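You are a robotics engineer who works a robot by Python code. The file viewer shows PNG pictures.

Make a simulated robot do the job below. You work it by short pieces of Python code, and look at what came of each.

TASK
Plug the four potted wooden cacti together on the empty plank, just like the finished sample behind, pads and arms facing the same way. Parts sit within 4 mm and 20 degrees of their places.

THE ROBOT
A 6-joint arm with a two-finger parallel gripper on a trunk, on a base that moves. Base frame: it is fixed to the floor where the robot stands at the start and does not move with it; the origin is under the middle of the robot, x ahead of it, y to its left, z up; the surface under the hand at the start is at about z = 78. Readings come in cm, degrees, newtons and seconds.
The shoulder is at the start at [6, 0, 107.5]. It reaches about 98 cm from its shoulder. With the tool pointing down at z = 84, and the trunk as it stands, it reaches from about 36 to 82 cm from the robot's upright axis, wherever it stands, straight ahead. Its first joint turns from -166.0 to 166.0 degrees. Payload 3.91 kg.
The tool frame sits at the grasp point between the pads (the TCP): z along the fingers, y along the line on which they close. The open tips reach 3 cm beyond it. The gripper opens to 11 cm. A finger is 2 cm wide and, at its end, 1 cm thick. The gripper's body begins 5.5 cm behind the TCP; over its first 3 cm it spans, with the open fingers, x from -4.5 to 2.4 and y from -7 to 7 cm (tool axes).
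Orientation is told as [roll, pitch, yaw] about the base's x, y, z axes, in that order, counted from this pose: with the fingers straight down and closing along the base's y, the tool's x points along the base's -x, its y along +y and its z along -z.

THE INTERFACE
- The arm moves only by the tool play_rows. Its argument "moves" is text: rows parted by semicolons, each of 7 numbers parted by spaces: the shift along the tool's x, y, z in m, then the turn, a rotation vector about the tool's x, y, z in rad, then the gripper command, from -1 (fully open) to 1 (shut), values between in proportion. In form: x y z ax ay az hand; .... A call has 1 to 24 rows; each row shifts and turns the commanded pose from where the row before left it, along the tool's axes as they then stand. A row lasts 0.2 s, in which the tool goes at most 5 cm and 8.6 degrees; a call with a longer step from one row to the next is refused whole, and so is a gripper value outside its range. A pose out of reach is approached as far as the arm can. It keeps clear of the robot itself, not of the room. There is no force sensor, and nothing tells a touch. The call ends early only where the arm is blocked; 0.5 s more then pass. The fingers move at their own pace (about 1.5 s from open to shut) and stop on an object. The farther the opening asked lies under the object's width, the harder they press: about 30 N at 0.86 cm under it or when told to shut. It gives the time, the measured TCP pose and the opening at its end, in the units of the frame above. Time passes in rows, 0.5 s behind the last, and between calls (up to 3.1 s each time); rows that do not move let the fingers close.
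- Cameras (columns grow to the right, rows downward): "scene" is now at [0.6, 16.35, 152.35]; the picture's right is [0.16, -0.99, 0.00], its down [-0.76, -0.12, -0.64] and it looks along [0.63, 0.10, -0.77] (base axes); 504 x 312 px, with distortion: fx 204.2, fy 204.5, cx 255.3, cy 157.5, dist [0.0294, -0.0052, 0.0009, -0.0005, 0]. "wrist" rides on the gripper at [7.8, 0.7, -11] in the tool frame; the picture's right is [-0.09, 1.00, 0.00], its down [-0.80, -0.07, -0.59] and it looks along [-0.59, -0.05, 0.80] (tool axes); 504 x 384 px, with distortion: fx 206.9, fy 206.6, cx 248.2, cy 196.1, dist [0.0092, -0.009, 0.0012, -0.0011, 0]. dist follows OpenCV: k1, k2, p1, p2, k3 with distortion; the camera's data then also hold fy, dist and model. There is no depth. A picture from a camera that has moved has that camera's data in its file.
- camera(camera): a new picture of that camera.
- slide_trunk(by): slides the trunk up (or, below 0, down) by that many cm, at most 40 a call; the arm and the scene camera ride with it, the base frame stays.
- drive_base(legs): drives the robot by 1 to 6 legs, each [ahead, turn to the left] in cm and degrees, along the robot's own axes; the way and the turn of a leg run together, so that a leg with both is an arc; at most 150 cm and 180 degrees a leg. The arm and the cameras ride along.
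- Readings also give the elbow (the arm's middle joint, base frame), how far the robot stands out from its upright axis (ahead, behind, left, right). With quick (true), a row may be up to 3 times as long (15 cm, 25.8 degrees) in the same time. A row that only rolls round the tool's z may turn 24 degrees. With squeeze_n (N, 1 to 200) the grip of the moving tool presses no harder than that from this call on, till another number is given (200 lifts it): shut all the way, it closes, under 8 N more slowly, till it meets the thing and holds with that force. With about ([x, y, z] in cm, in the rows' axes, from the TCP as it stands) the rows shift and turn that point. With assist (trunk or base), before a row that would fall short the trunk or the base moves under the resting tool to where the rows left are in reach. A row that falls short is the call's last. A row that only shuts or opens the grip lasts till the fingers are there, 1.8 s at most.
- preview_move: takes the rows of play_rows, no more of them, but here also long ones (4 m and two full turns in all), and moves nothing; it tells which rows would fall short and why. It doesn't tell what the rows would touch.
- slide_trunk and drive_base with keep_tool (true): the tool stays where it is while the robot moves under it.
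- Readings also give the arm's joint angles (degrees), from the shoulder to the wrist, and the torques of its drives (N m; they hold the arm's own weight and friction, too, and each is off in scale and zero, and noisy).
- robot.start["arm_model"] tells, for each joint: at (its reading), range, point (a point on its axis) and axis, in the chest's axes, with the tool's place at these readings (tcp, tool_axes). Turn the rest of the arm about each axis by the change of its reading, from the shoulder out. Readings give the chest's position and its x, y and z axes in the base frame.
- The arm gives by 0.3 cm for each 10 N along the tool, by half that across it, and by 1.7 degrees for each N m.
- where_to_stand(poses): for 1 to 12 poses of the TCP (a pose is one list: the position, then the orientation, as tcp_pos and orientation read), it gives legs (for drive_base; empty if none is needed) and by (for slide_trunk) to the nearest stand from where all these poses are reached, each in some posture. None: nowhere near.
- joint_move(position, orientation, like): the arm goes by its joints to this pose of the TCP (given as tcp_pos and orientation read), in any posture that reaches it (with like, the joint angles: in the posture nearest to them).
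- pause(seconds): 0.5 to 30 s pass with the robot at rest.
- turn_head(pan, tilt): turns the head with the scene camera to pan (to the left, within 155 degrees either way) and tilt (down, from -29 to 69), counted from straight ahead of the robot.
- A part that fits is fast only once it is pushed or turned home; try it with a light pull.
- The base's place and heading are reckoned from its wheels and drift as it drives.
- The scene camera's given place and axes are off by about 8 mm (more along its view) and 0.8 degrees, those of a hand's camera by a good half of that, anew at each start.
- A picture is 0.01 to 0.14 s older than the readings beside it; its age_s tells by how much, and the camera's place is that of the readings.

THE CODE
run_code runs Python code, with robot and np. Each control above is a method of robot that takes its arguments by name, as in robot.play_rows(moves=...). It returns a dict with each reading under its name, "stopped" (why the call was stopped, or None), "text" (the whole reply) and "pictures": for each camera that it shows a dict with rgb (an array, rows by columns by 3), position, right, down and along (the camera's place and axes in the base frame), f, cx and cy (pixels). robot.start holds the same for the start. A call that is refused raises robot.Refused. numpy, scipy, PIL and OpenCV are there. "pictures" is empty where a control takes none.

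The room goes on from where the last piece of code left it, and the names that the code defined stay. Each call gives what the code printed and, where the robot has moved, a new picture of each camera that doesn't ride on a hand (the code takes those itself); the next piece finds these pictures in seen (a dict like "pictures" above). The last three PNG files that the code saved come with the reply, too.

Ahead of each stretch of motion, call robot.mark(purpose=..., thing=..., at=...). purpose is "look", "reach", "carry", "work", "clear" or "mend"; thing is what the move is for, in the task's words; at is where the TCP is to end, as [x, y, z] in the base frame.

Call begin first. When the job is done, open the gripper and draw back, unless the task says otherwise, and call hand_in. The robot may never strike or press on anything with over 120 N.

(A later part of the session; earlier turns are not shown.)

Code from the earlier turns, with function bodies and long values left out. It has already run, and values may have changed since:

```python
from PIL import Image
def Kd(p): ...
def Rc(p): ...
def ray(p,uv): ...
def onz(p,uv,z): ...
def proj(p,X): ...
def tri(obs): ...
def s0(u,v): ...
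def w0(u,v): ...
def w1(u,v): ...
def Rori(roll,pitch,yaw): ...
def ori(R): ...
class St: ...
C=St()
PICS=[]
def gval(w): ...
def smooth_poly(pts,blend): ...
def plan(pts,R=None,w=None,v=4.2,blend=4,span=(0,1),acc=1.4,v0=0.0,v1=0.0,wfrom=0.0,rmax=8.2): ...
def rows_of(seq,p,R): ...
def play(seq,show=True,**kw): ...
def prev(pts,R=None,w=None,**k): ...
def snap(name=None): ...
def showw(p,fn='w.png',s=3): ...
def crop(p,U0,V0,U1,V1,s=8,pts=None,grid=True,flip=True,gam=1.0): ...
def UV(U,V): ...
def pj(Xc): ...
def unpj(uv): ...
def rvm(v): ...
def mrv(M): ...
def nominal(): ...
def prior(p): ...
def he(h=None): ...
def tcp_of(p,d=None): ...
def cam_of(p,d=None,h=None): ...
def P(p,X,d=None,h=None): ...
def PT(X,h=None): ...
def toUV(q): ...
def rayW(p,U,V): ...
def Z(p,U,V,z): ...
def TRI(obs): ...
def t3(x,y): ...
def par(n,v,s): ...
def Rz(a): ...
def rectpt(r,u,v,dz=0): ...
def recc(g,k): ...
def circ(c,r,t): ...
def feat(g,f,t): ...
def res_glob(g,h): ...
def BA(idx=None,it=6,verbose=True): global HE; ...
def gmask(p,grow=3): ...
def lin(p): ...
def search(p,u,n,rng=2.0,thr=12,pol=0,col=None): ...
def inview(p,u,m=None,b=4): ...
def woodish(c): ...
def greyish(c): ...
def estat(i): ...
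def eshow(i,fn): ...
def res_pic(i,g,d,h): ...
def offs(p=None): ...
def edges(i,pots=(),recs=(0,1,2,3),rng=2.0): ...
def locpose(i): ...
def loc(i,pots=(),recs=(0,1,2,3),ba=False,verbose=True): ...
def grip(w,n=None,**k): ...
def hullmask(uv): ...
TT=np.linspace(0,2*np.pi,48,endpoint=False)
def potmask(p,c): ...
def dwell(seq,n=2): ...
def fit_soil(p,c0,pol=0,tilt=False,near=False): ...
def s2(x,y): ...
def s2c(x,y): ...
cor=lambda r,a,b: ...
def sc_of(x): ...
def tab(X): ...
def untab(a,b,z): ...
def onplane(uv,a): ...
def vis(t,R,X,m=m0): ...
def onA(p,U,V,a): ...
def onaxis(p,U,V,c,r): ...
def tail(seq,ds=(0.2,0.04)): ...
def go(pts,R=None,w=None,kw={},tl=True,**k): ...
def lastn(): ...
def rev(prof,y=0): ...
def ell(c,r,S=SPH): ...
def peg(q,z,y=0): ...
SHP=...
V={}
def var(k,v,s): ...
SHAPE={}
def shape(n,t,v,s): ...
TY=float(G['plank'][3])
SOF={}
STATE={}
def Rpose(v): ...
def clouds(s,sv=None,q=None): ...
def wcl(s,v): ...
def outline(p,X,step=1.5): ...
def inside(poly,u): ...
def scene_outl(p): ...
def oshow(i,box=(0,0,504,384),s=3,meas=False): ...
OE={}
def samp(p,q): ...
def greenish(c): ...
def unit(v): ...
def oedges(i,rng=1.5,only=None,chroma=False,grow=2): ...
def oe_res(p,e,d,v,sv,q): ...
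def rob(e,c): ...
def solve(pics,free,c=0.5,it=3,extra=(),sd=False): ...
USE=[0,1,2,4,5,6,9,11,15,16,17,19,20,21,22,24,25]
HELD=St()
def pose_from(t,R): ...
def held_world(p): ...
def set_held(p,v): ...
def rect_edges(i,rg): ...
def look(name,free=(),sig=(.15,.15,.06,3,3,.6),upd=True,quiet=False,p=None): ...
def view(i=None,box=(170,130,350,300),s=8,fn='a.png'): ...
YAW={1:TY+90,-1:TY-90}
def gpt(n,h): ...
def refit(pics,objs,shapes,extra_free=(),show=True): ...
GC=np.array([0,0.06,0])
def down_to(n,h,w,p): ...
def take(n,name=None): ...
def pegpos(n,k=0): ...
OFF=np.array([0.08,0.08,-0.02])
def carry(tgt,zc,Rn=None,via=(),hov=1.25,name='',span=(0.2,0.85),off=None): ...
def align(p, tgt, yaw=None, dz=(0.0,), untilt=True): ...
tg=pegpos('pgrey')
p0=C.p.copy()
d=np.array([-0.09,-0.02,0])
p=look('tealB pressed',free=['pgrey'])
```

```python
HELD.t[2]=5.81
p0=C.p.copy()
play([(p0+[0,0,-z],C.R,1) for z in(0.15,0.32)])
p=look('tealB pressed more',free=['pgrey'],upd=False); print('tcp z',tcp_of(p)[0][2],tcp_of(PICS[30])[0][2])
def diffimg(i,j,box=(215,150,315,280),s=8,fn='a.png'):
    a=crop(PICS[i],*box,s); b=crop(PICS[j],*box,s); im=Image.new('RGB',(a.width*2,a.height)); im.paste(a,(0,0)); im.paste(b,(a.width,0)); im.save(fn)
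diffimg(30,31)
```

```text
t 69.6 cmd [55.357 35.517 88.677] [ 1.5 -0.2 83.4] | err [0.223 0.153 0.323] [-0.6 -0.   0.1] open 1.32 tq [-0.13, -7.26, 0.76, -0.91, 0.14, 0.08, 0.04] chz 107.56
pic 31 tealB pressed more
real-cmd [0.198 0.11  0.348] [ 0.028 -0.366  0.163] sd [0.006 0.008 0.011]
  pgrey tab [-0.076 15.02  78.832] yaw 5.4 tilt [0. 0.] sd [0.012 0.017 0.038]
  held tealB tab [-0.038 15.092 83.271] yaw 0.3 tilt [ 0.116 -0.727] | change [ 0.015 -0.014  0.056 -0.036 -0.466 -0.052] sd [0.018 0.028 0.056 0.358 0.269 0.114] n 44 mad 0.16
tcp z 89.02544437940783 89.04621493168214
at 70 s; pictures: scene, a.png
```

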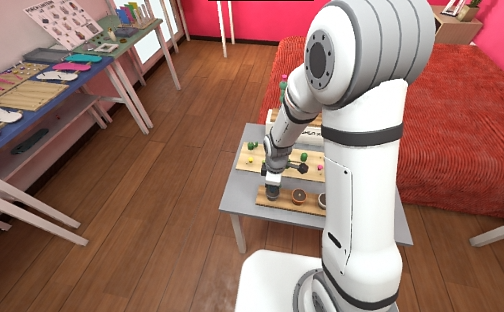

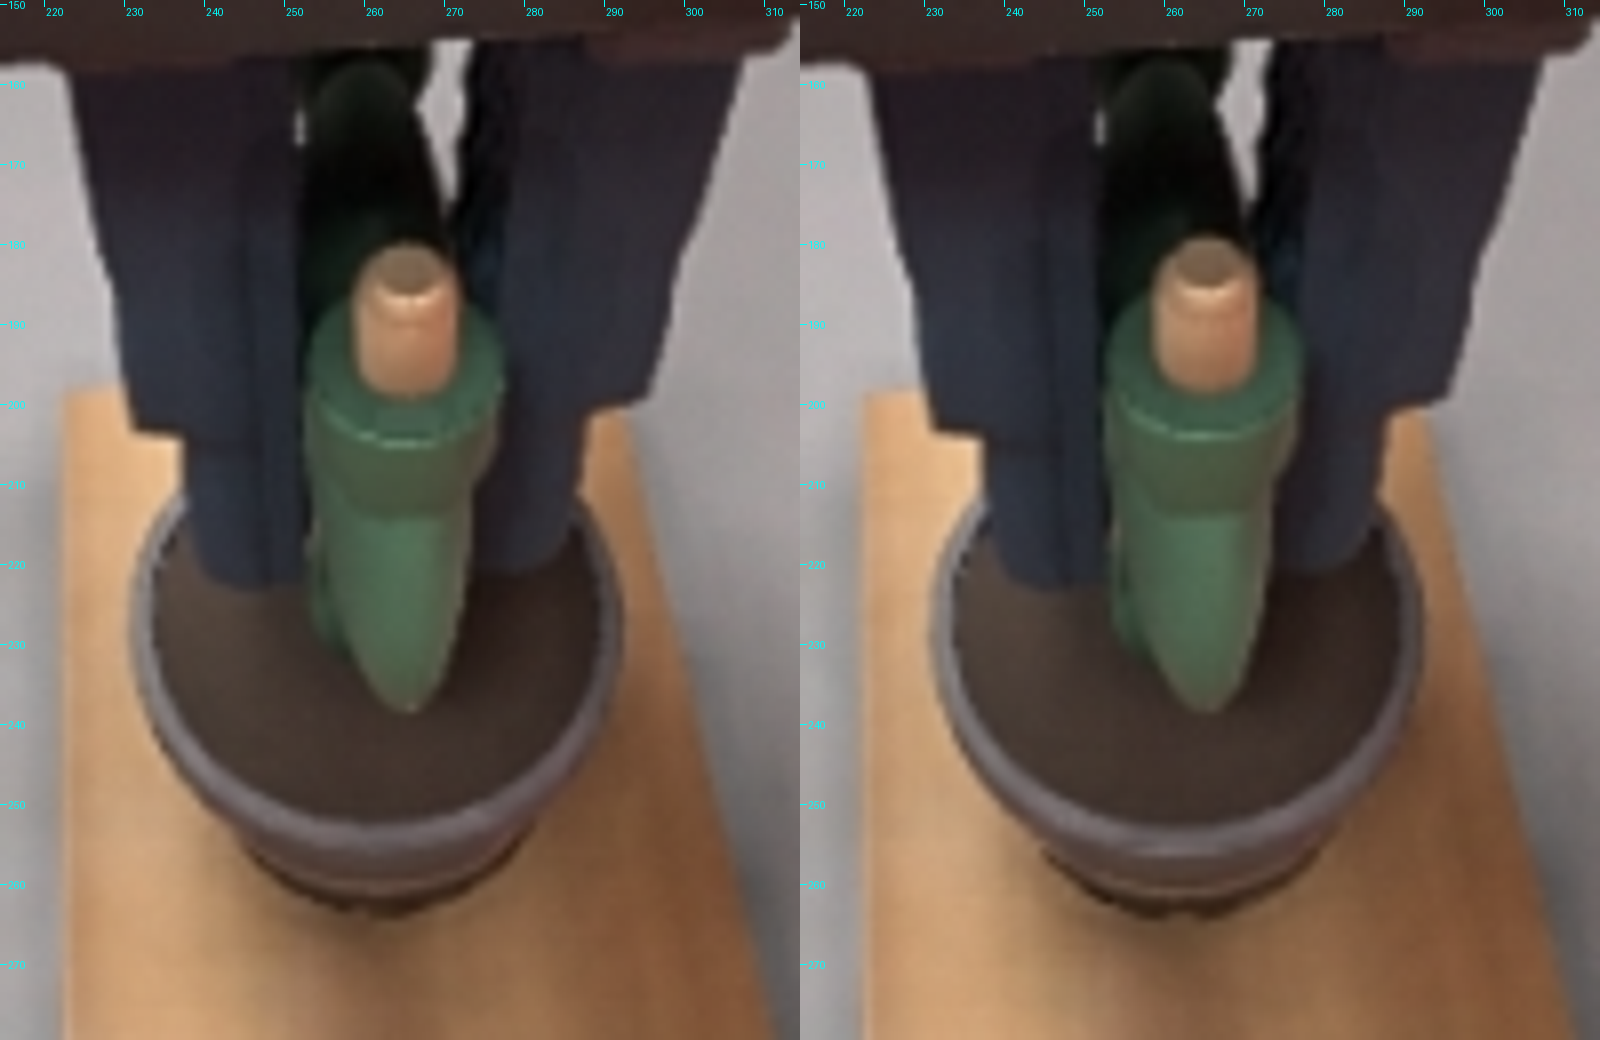

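```python
p0=C.p.copy()
play([(p0+[0,0,z],C.R,1) for z in(0.45,0.75,0.85)])
def potfit(p,n):
    i=[k for k,q in enumerate(PICS) if q is p][0]; k='tmp'; var(k,V[STATE[n]],[.1,.1,.5,.01,.01,.01]); old=p['state'][n]; p['state'][n]=k
    for rg in(3,1.5): oedges(i,rg,only=[n]); solve([i],[k],.5,2)
    p['state'][n]=old; oedges(i,1.3,only=[n]); return V[k][:3]-V[STATE[n]][:3]
p=look('tealB pulled',upd=False); print('tcp z',tcp_of(p)[0][2],'pot moved',potfit(p,'pgrey'))
diffimg(30,32)
```

```text
t 70.7 cmd [55.357 35.517 89.527] [ 1.5 -0.2 83.4] | err [ 0.093  0.023 -0.157] [-0.2  0.1  0.1] open 1.32 tq [0.16, -10.41, 0.47, -3.06, -0.1, 0.22, 0.03] chz 107.54
pic 32 tealB pulled
real-cmd [ 0.146  0.04  -0.069] [ 0.011 -0.056  0.177] sd [0.006 0.008 0.011]
  held tealB tab [-0.13  15.008 83.706] yaw 0.6 tilt [ 0.087 -0.377] | change [-0.001 -0.017  0.058  0.252 -0.477 -0.012] sd [0.023 0.028 0.058 0.463 0.275 0.123] n 42 mad 0.18
tcp z 89.45787204723759 pot moved [-0.014 -0.024  0.002]
at 71 s; pictures: scene, a.png
```

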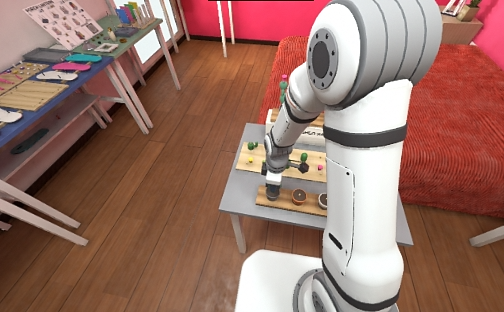

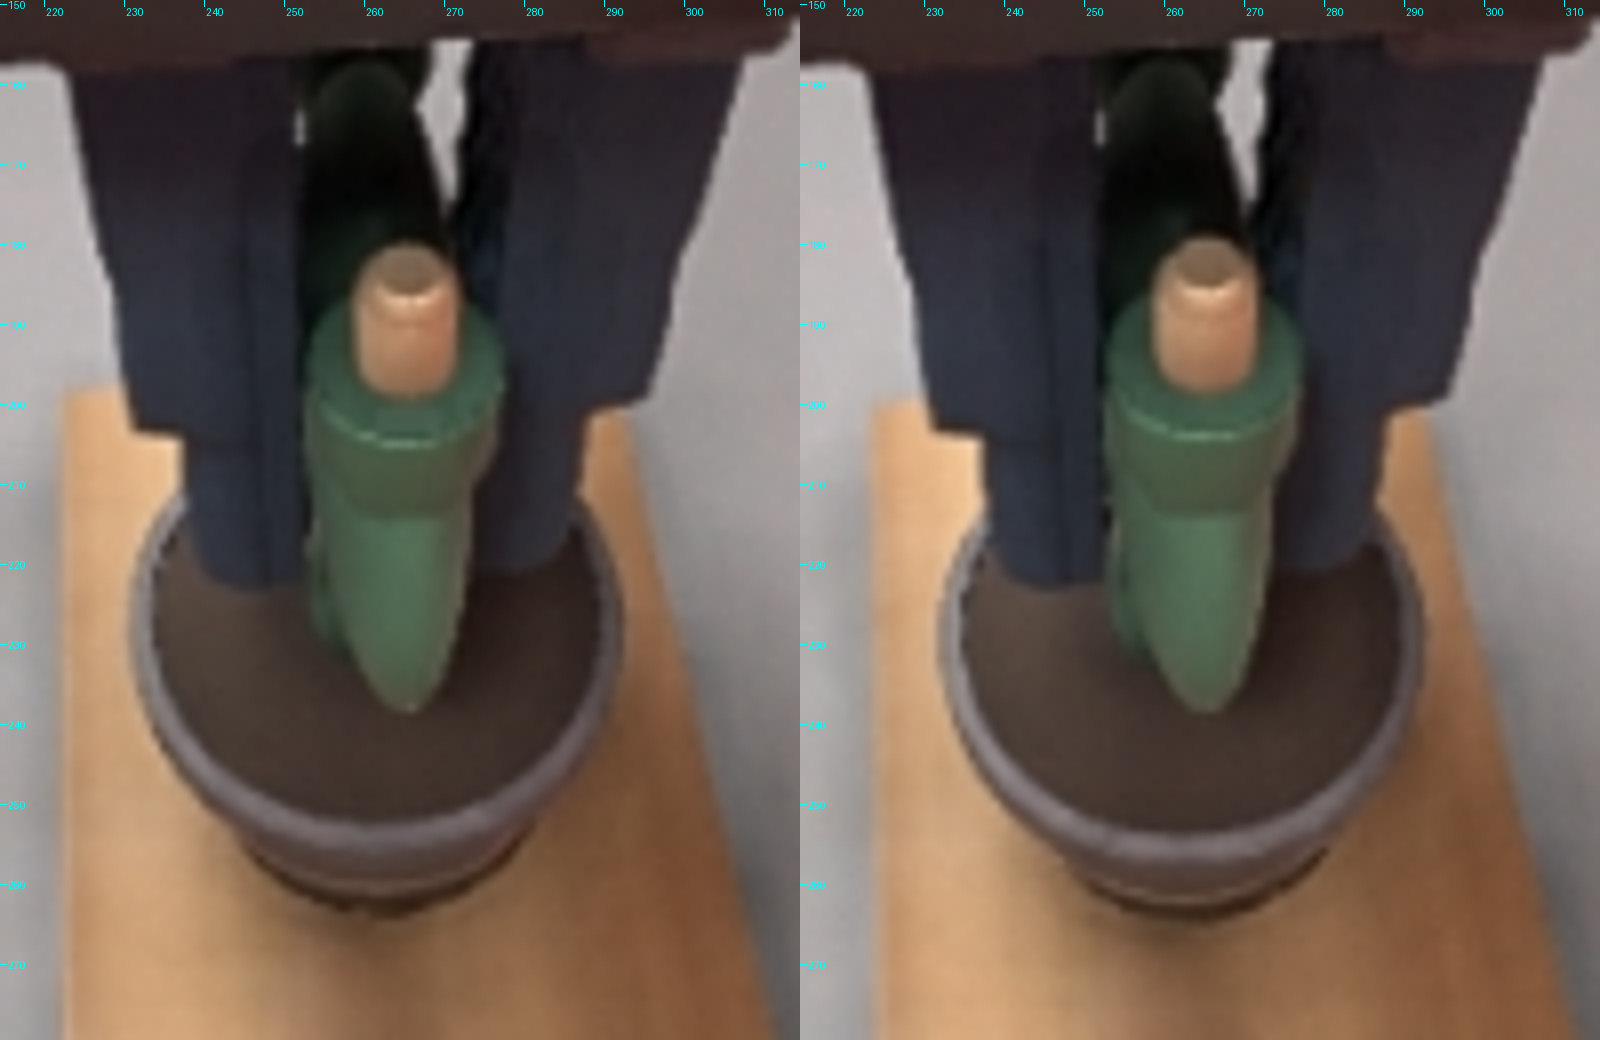

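```python
zs=88.43+1.65-0.65
def sample_fit(i,pot,part,b):
    p=PICS[i]; st=p['state']; oe=OE[i]
    SOF['smp_'+part]=SOF[part]; SOF[pot+'S']='pot'
    var('SP',[*untab(37.2,b,zs),0,0,0],[.5,.5,.5,.01,.01,.01]); var('SQ',[*untab(37.2,b,zs+4.5),TY,0,0],[.5,.5,.6,.01,.01,.01])
    p['state']={pot:'SP','smp_'+part:'SQ'}; OE[i]=[]
    ex=[(['SP','SQ'],lambda a,b:(a[:2]-b[:2])/0.01)]
    for rg,c in((4,2),(3,1),(2,.6),(1.3,.4)):
        oedges(i,rg); OE[i]=[e for e in OE[i] if not(e[1]=='pot' and e[6]=='p')]; sd=solve([i],['SP','SQ'],c,3,extra=ex,sd=True)
    print(part,tab(V['SP'][:3]),tab(V['SQ'][:3]),'seat - rim',V['SQ'][2]-V['SP'][2]-4.685,sd['SQ'][:3])
    im=oshow(i,(0,70,130,230) if i==16 else (390,40,504,200),8,1); p['state']=st; OE[i]=oe; return im
sample_fit(16,'pgrey','tealB',15).save('a.png'); sample_fit(21,'pblue','limeB',-15).save('b.png')
q=PICS[19]; c=V['pgrey1'][:3]; c2=V['pwhite1'][:3]
pts=[(P(q,circ(cc+[0,0,4.685-d],r,TT)),col) for cc in(c,c2) for d,r,col in((0,.316,'cyan'),(0.27,.316,'red'))]
im=Image.new('RGB',(1600,800)); im.paste(crop(q,105,190,145,230,20,pts=pts,gam=.7),(0,0)); im.paste(crop(q,370,172,410,212,20,pts=pts,gam=.7),(800,0)); im.save('c.png')
```

```text
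tealB [36.798 15.162 90.026] [36.798 15.162 94.465] seat - rim -0.24605168995601634 [0.056 0.058 0.06 ]
limeB [ 36.756 -15.109  90.015] [ 36.756 -15.11   94.472] seat - rim -0.2281305388469521 [0.083 0.049 0.06 ]
at 71 s; pictures: a.png, b.png, c.png
```

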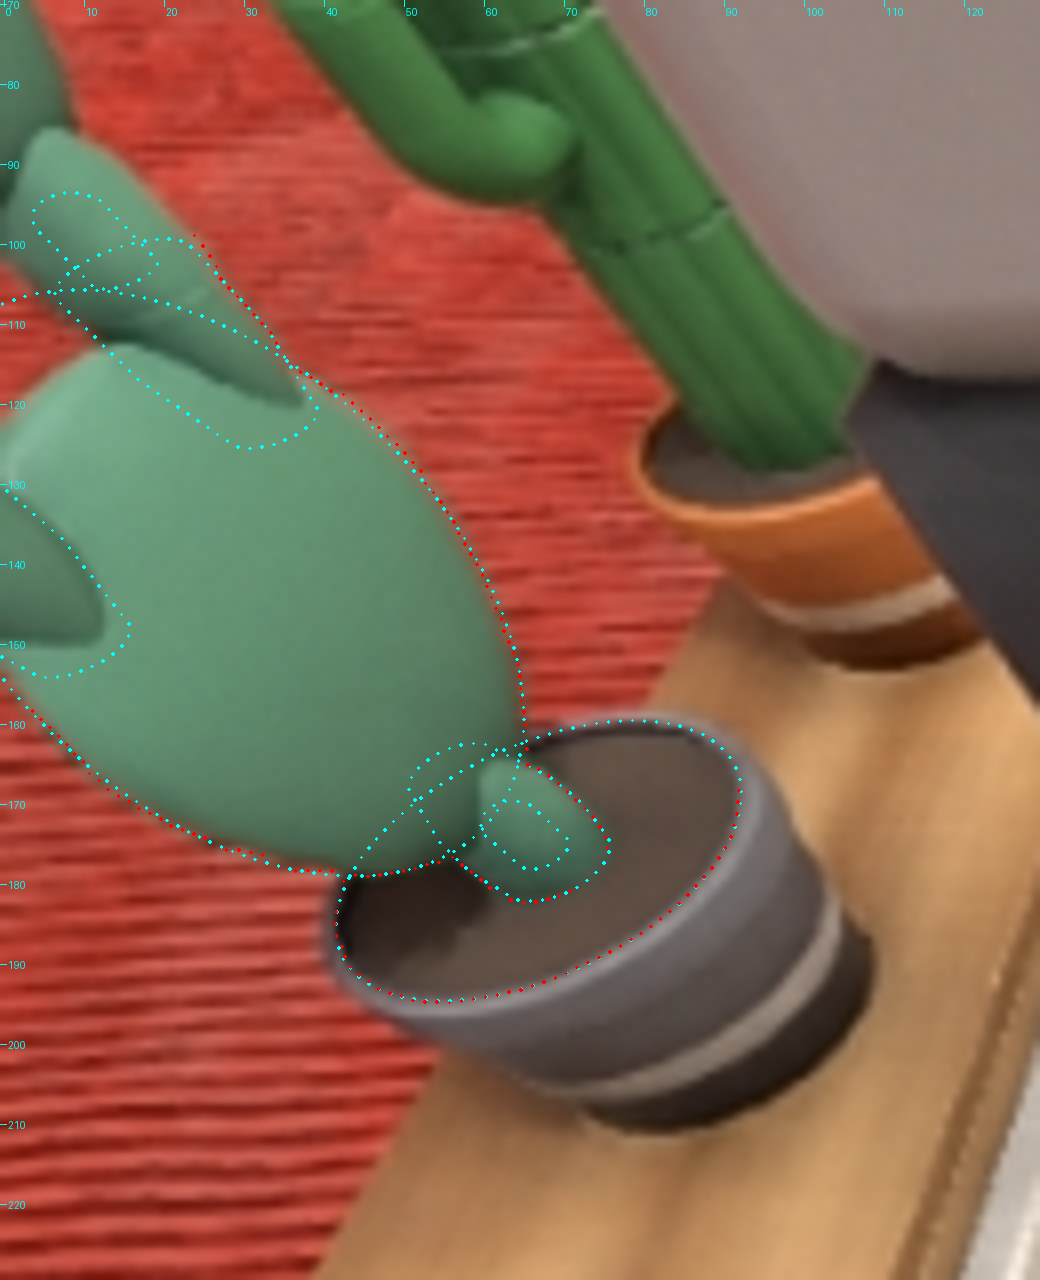

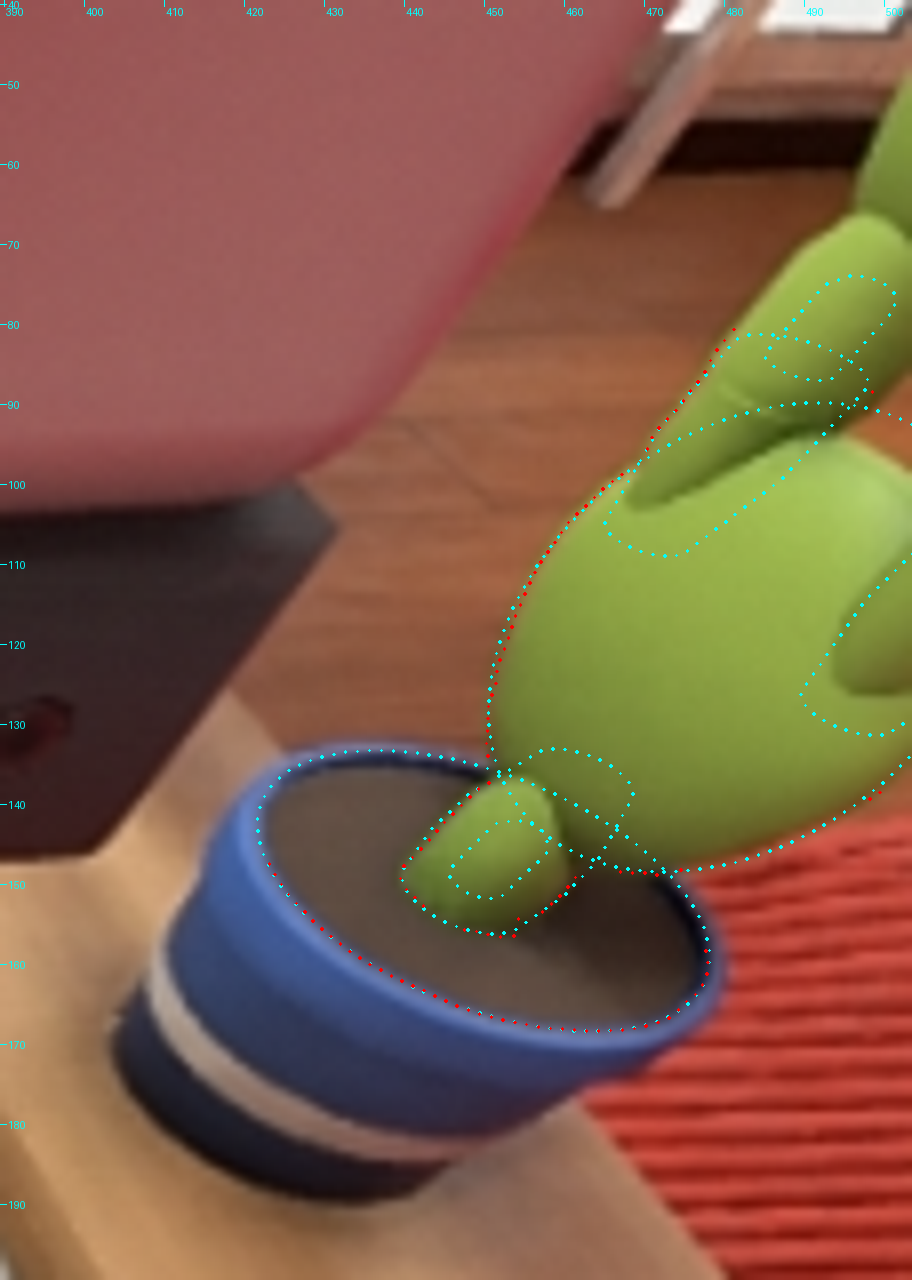

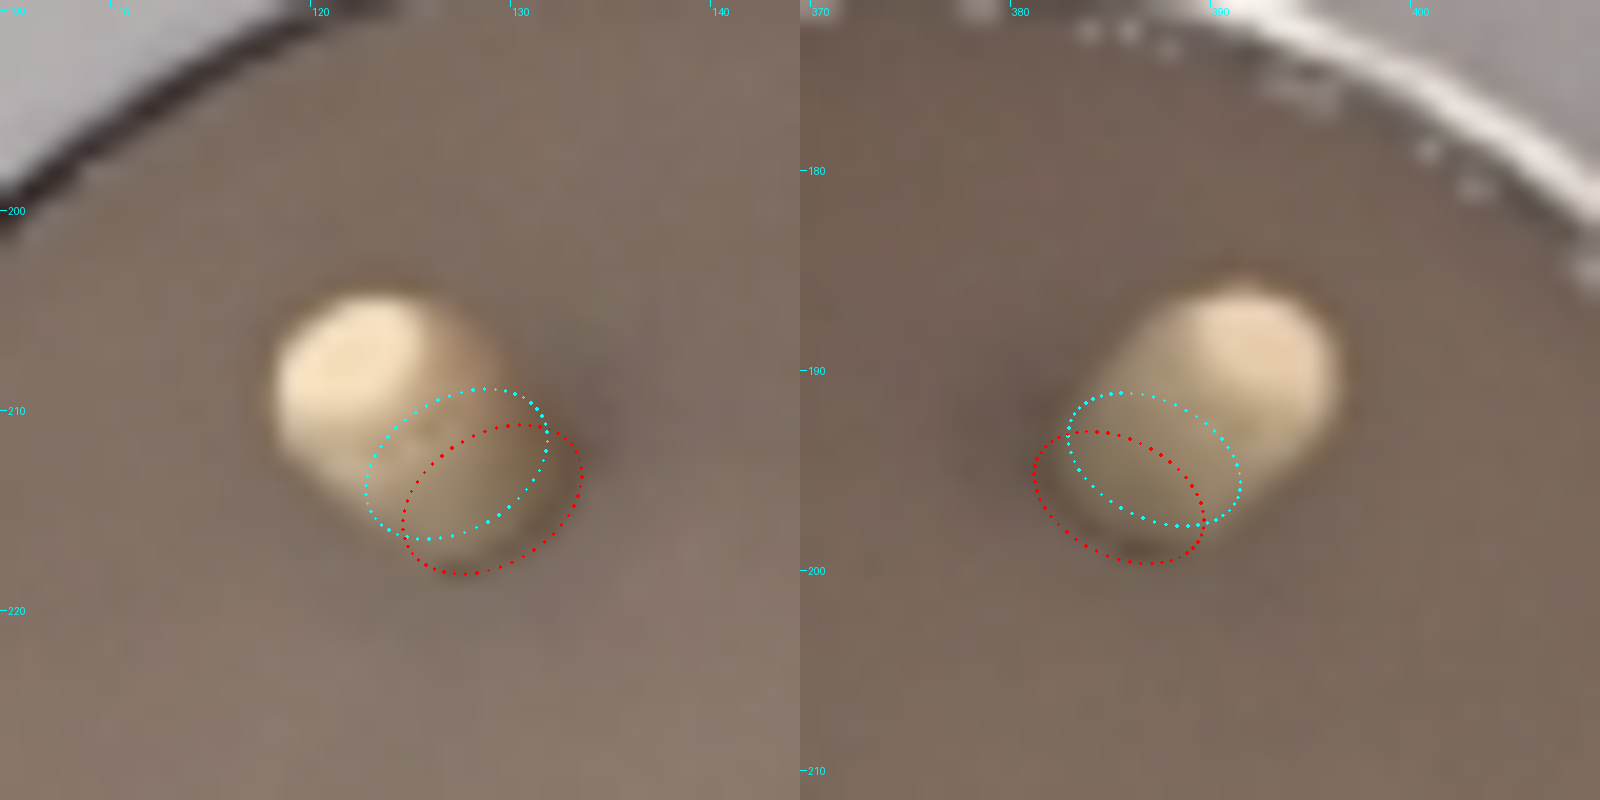

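```python
robot.mark(purpose='work',thing='big teal pad',at=list(C.p-[0,0,.4]))
p0=C.p.copy()+[0.02,0,0]; zseat=89.03+0.12   # commanded z at which it just touches
def atz(z): return (np.r_[p0[:2],zseat+z],C.R,1)
play([atz(z) for z in(0.9,1.25,1.25,0.9,0.4,0.0,-0.4,-0.75,-1.0,-1.0)],squeeze_n=30)
p=look('tealB pressed hard',upd=False); print('tcp z',tcp_of(p)[0][2]); n1=lastn()
play([atz(z) for z in(-0.4,0.1,0.3)])
p=look('tealB pulled 2',upd=False); print('tcp z',tcp_of(p)[0][2],'pot moved',potfit(p,'pgrey'))
diffimg(n1,lastn())
```

```text
t 72.7 cmd [55.377 35.517 88.15 ] [ 1.5 -0.2 83.4] | err [ 0.113 -0.107  0.66 ] [-0.5 -0.2  0.2] open 1.4 tq [0.03, -4.5, 0.46, -0.62, -0.03, -0.34, 0.04] chz 107.54
pic 33 tealB pressed hard
real-cmd [ 0.223 -0.006  0.655] [ 0.2   -0.323  0.157] sd [0.006 0.008 0.011]
  held tealB tab [ 0.059 15.26  83.007] yaw -1.0 tilt [ 2.419 -0.658] | change [ 0.086  0.243  0.011 -1.301  1.665 -0.027] sd [0.029 0.034 0.059 0.444 0.314 0.168] n 31 mad 0.25
tcp z 88.80499877496352
t 73.6 cmd [55.377 35.517 89.45 ] [ 1.5 -0.2 83.4] | err [ 0.183  0.053 -0.14 ] [-0.1  0.1  0.3] open 1.38 tq [0.34, -10.18, 0.47, -3.46, 0.09, 0.12, -0.01] chz 107.44
pic 34 tealB pulled 2
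real-cmd [ 0.251  0.051 -0.078] [-0.021 -0.094  0.212] sd [0.006 0.008 0.011]
  held tealB tab [ 0.074 15.295 83.574] yaw -1.0 tilt [ 2.196 -0.568] | change [ 0.101  0.242  0.012 -1.363  1.664 -0.165] sd [0.032 0.038 0.059 0.555 0.381 0.169] n 29 mad 0.31
tcp z 89.37155901684956 pot moved [ 0.02  -0.024  0.023]
at 74 s; pictures: scene, a.png
```

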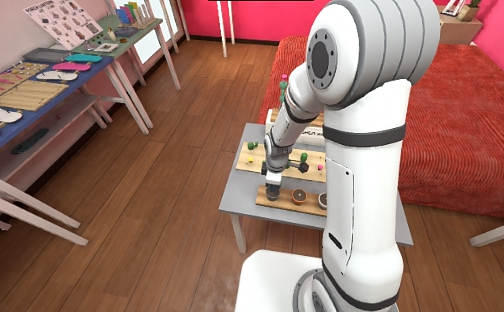

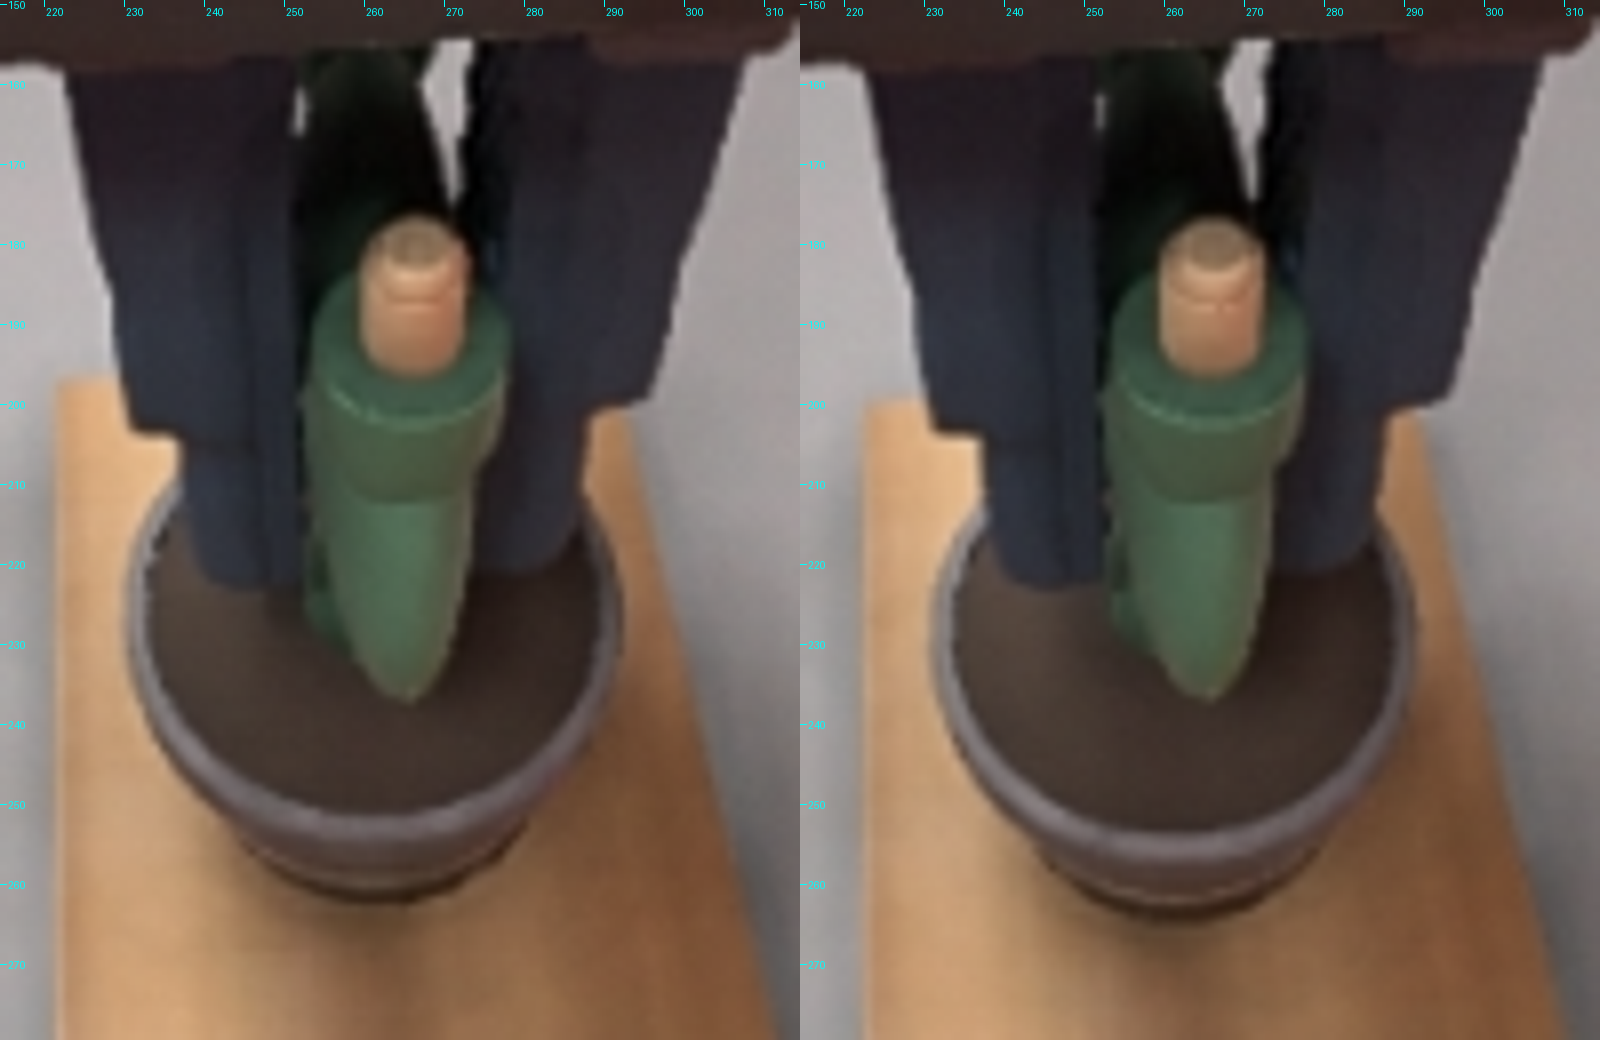

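```python
HELD.t[2]=5.60
look(None,p=PICS[34],sig=(.1,.1,.03,3,2,1.5))
p=PICS[34]; v=held_world(p); tg=pegpos('pgrey')-[0,0,.25]; d=tg-v[:3]; print(d)
p0=C.p.copy(); dd=np.array([d[0],np.clip(d[1],-.06,.06),0])
play([(p0+dd+[0,0,-z],C.R,1) for z in(0.2,0.5,0.68)])
p=look('tealB seated',free=['pgrey'],upd=False); print('tcp z',tcp_of(p)[0][2])
robot.mark(purpose='clear',thing='big teal pad',at=list(C.p+[0,0,6]))
def release(n,w,sig=(.1,.1,.08,4,2,2),origin=None):
    v=held_world(PICS[-1]); grip(w); HELD.n=None
    if origin is not None: v[:3]=origin; v[4:]=0
    if SHAPE[SOF[n]] in('seg','top','flo'): sig=(*sig[:3],.01,*sig[4:])
    var(n+'1',v,sig); STATE[n]=n+'1'
release('tealB',3.2,origin=pegpos('pgrey')-[0,0,.25])
p=look('tealB released',free=['tealB','pgrey']); view()
```

```text
real-cmd [ 0.237  0.057 -0.092] [-0.084 -0.148  0.22 ] sd [0.005 0.007 0.01 ]
  held tealB tab [ 0.011 15.08  83.768] yaw -0.0 tilt [ 0.176 -0.269] | change [ 0.022  0.035  0.01  -0.376 -0.293  0.189] sd [0.027 0.033 0.03  0.437 0.255 0.161] n 37 mad 0.22
[-0.093 -0.051 -0.501]
t 74.4 cmd [55.284 35.466 88.77 ] [ 1.5 -0.2 83.4] | err [0.176 0.084 0.11 ] [-0.3 -0.1  0.2] open 1.38 tq [-0.46, -7.71, 0.5, -1.95, -0.1, -0.08, 0.16] chz 107.47
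pic 35 tealB seated
real-cmd [0.26  0.119 0.033] [ 0.122 -0.127  0.216] sd [0.006 0.007 0.011]
  pgrey tab [-0.083 15.03  78.834] yaw 5.4 tilt [0. 0.] sd [0.012 0.017 0.038]
  held tealB tab [-0.123 15.076 83.272] yaw 0.7 tilt [0.334 0.001] | change [-0.063 -0.023  0.058  0.721 -0.048  0.249] sd [0.023 0.03  0.058 0.498 0.307 0.127] n 42 mad 0.28
tcp z 88.80273012604921
t 75.2 cmd [55.284 35.466 88.77 ] [ 1.5 -0.2 83.4] | err [ 0.146  0.114 -0.23 ] [ 0.2 -0.   0.1] open 3.16 tq [0.05, -11.0, 0.57, -2.58, 0.08, 0.13, 0.04] chz 107.45
pic 36 tealB released
real-cmd [ 0.269  0.123 -0.202] [0.059 0.301 0.186] sd [0.006 0.007 0.011]
  tealB tab [-0.142 15.029 83.295] yaw -0.3 tilt [ 0.283 -0.086] sd [0.011 0.042 0.061]
  pgrey tab [-0.095 15.036 78.832] yaw 5.4 tilt [0. 0.] sd [0.013 0.017 0.038]
at 75 s; pictures: scene, a.png
```

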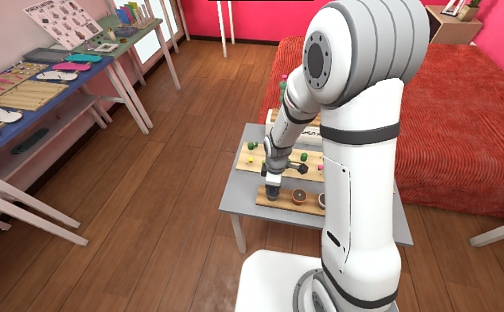

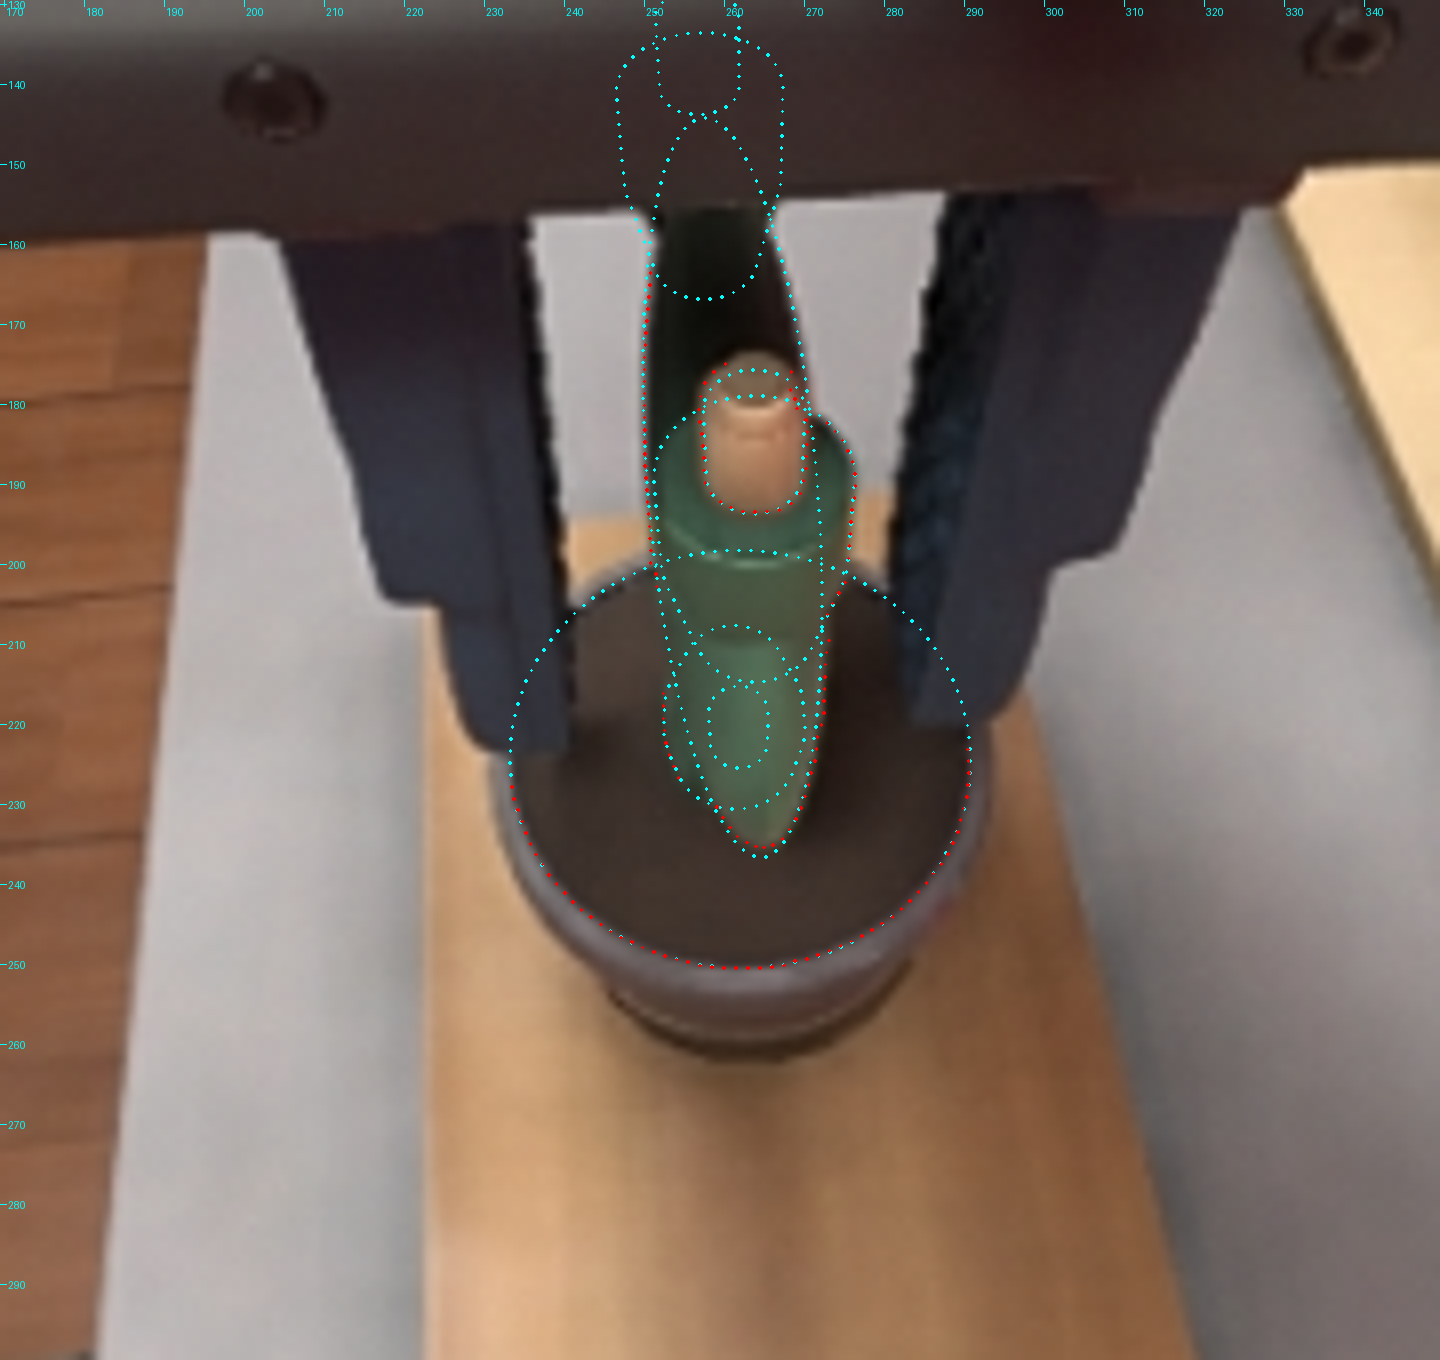

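```python
def peg(q,z,y=0): return rev([(q[0],z),(q[0],z+q[1]-0.28),(q[0]-0.11,z+q[1])],y)
SHP['pot']=lambda s,q:[('o',lambda:rev([(2.05,0),(2.8,s[0]-1),(2.8,s[0])])),('p',lambda:peg(q,s[0]-0.2)),('s',lambda:rev([(s[1],s[0])]))]
var('peg',[.32,1.0],[.03,.1]); USE+=[36]
refit(USE,['tealB1','tealB0'],['tealB','barrel','teal','short','tall','armA','armB'],['peg'])
def pegpos(n,k=0):
    v=V[STATE[n]]; s=V['s_'+SOF[n]]; t=SHAPE[SOF[n]]
    q={'pot':lambda:[0,0,s[0]-0.24],'seg':lambda:[0,0,s[1]],'arm':lambda:[0,0,s[1]],'big':lambda:[0,k*s[5],s[6]],'smp':lambda:[0,0,s[5]],'bar':lambda:[0,k*s[2],s[1]]}[t]()
    return v[:3]+Rpose(v)@q
def reach(n,h,w,zc,Rn=None,name='',via=(),span=(0.2,0.8),off=None,free=(),wfrom=0.2):
    Rn=C.R if Rn is None else Rn; off=OFF if off is None else off
    e=gpt(n,h)-Rn@GC-off
    robot.mark(purpose='reach',thing=name,at=list(e))
    z2=max(e[2]+6.5,min(zc,e[2]+9))
    go([np.r_[C.p[:2],zc+1.5]]+list(via)+[np.r_[e[:2],z2],e],Rn,w,blend=[2.5]+[6]*len(via)+[2.5],span=span,wfrom=wfrom,acc=1.2)
    p=look('at '+n,free=free); t,R=tcp_of(p); d=gpt(n,h)-(t+R@GC); print('to go',d); return p,d
GC=np.array([0,0.065,0])
p,d=reach('limeB',4.6,3.2,96,Rori(0,0,YAW[1]),'big lime pad',off=np.array([.17,.1,-.2]),free=['limeB']); view()
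```

```text
tealB1 [-0.139 15.015 83.319 -0.508  0.114 -0.018] [0.011 0.04  0.061 0.418 0.282 0.133]
tealB0 [ 23.993 -12.324  78.659   0.085   0.      0.   ] [0.004 0.004 0.009 0.125 0.01  0.01 ]
s_tealB [0.71  2.873 3.706 4.854 0.767 1.906 7.92  0.657] [0.009 0.009 0.031 0.026 0.005 0.007 0.013 0.005]
s_barrel [2.736 4.182 1.384 1.5   1.709 0.612] [0.006 0.007 0.005 0.3   0.022 0.012]
s_teal [0.725 1.674 2.09  3.45  0.778 5.524 0.65 ] [0.014 0.007 0.021 0.012 0.004 0.009 0.007]
s_short [1.359 1.943] [0.004 0.012]
s_tall [1.361 4.262] [0.004 0.011]
s_armA [1.342 3.024 2.916 4.411 0.602] [0.005 0.013 0.006 0.013 0.005]
s_armB [1.331 3.029 2.909 4.366 0.614] [0.006 0.019 0.035 0.158 0.038]
peg [0.314 0.995] [0.002 0.007]
t 78.5 cmd [79.04  30.484 83.46 ] [ 0.   0.  84.6] | err [ 0.03   0.216 -0.17 ] [-0.1  0.2 -0.2] open 3.16 tq [-0.43, -16.75, -0.29, -5.05, -0.02, -0.04, 0.11] chz 107.45
pic 37 at limeB
real-cmd [ 0.099  0.256 -0.127] [-0.28   0.067 -0.101] sd [0.006 0.009 0.011]
  limeB tab [23.997 12.3   78.659] yaw 0.6 tilt [0. 0.] sd [0.008 0.018 0.019]
to go [ 0.092 -0.169 -0.074]
at 79 s; pictures: scene, a.png
```

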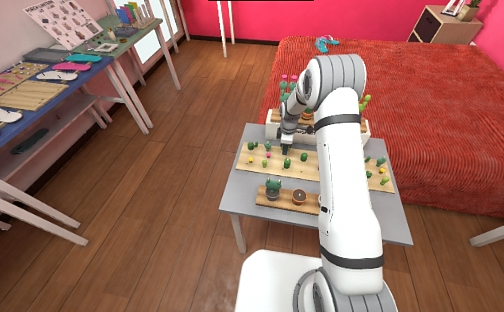

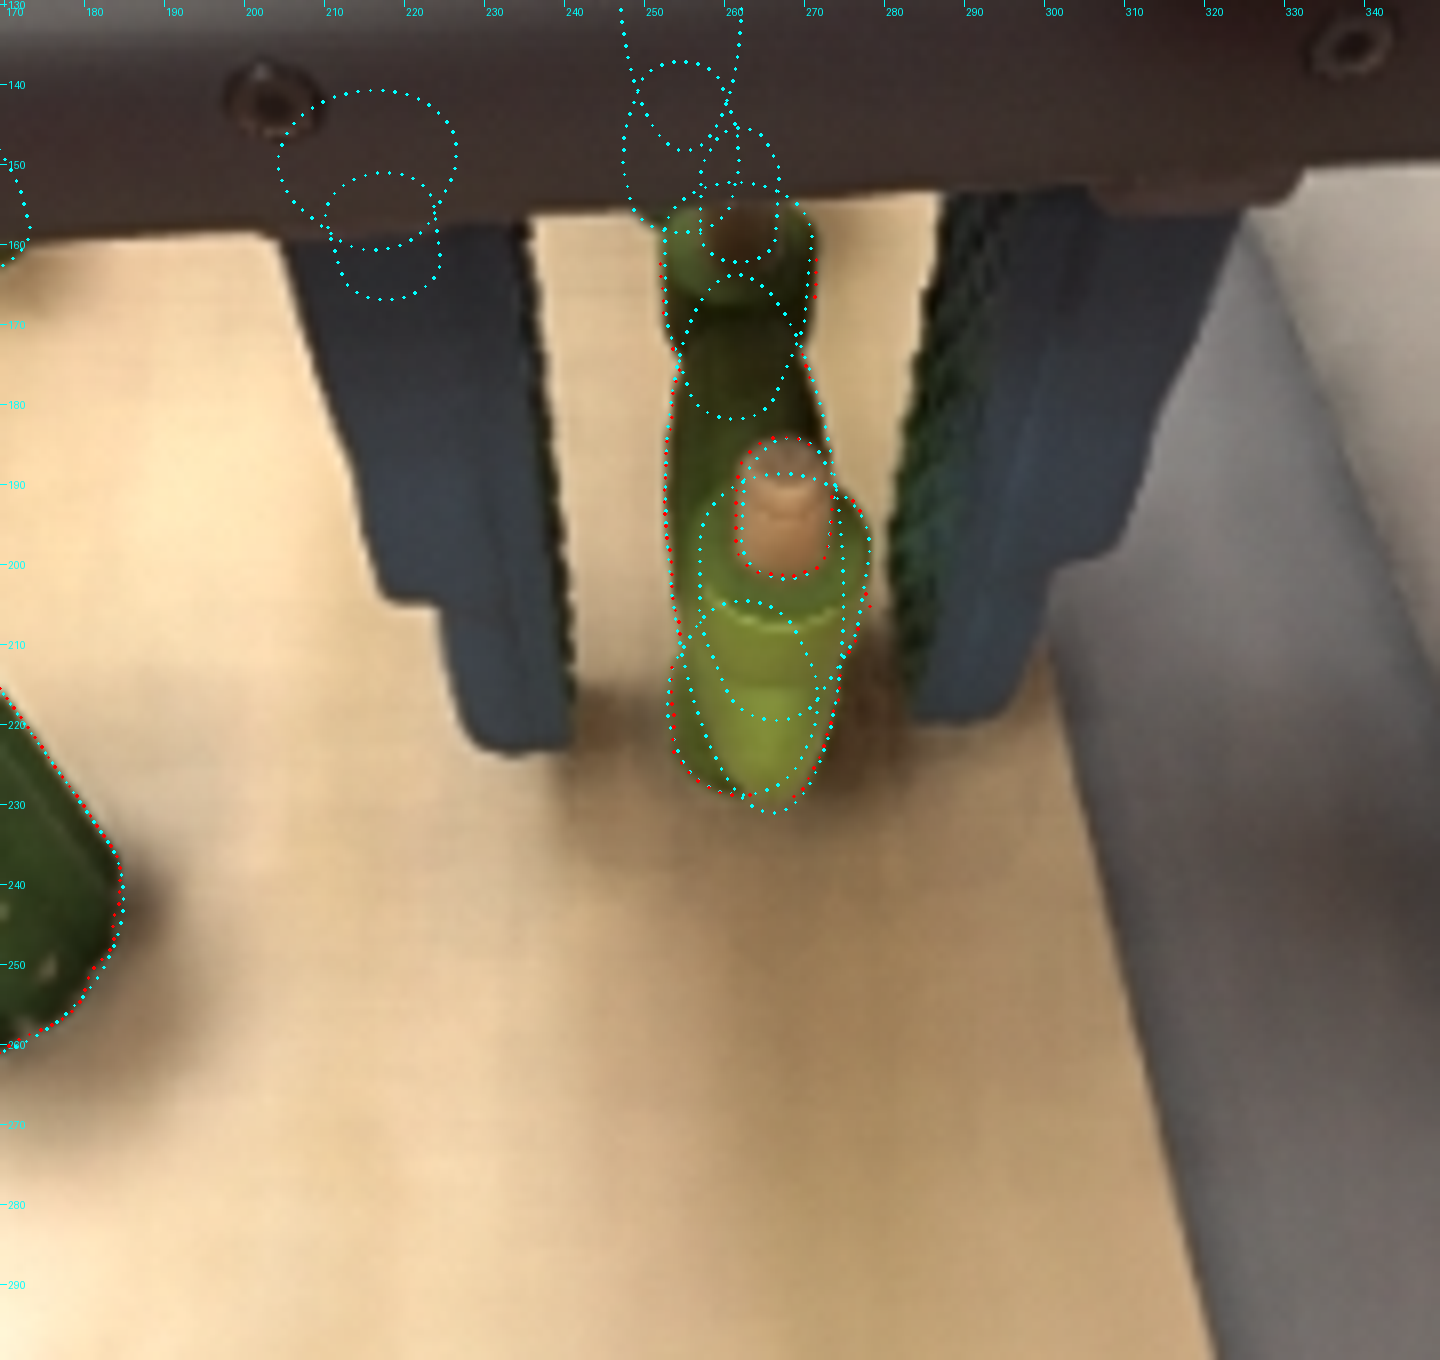

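```python
USE.append(37); refit(USE,['limeB0'],['limeB'],[('c',37)])
def close_on(n,d,w,force=25):
    play([(C.p+d,C.R,gval(w)),(C.p+d,C.R,1.0)],squeeze_n=force)
    return take(n)
def look2(name,free=(),**k): return look(name,free=free,sig=(.1,.1,.025,3,2,2),**k)
p=close_on('limeB',d,2.4); view(fn='a.png')
carry(pegpos('pblue'),86.5,name='big lime pad',hov=1.4,off=np.array([.14,.08,-.02]))
p=look2('limeB over blue',free=['pblue']); view(fn='b.png')
print('hole - peg',V[p['hk']][:3]-pegpos('pblue'),HELD.t)
```

```text
limeB0 [23.987 12.303 78.654 -0.073  0.     0.   ] [0.007 0.005 0.01  0.168 0.01  0.01 ]
s_limeB [0.736 2.345 2.689 3.875 0.787 1.515 6.127 0.654] [0.01  0.01  0.05  0.038 0.007 0.01  0.02  0.006]
t 79.9 cmd [79.132 30.316 83.386] [ 0.   0.  84.6] | err [ 0.028  0.274 -0.036] [ 0.   0.3 -0.2] open 1.38 tq [-0.24, -17.12, 0.12, -4.61, -0.09, 0.18, 0.14] chz 107.45
pic 38 limeB gripped
in hand before [-0.034  0.157  4.654]
real-cmd [ 0.19   0.241 -0.078] [-0.305  0.139 -0.138] sd [0.006 0.009 0.012]
  held limeB tab [24.003 12.309 78.652] yaw 1.2 tilt [-0.278  0.813] | change [ 0.017  0.006 -0.002  1.266 -0.278  0.812] sd [0.029 0.031 0.03  1.404 0.228 0.201] n 27 mad 0.07
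in hand [-0.041  0.141  4.656]
t 83.8 cmd [52.638  5.503 89.355] [ 0.   0.  84.6] | err [0.172 0.217 0.035] [ 0.   0.2 -0.2] open 1.38 tq [-0.19, -9.1, 0.81, -3.16, -0.01, -0.08, -0.01] chz 107.45
pic 39 limeB over blue
real-cmd [ 0.249  0.162 -0.044] [-0.193  0.156 -0.107] sd [0.011 0.018 0.013]
  pblue tab [ -0.046 -15.07   78.826] yaw 5.4 tilt [0. 0.] sd [0.014 0.022 0.038]
  held limeB tab [  0.076 -14.871  84.656] yaw 1.8 tilt [0.491 0.337] | change [ 0.042  0.091  0.     0.622  0.657 -0.494] sd [0.071 0.024 0.025 2.034 0.249 0.256] n 23 mad 0.10
hole - peg [0.14  0.186 1.385] [-0.136  0.108  4.655]
at 84 s; pictures: scene, a.png, b.png
```

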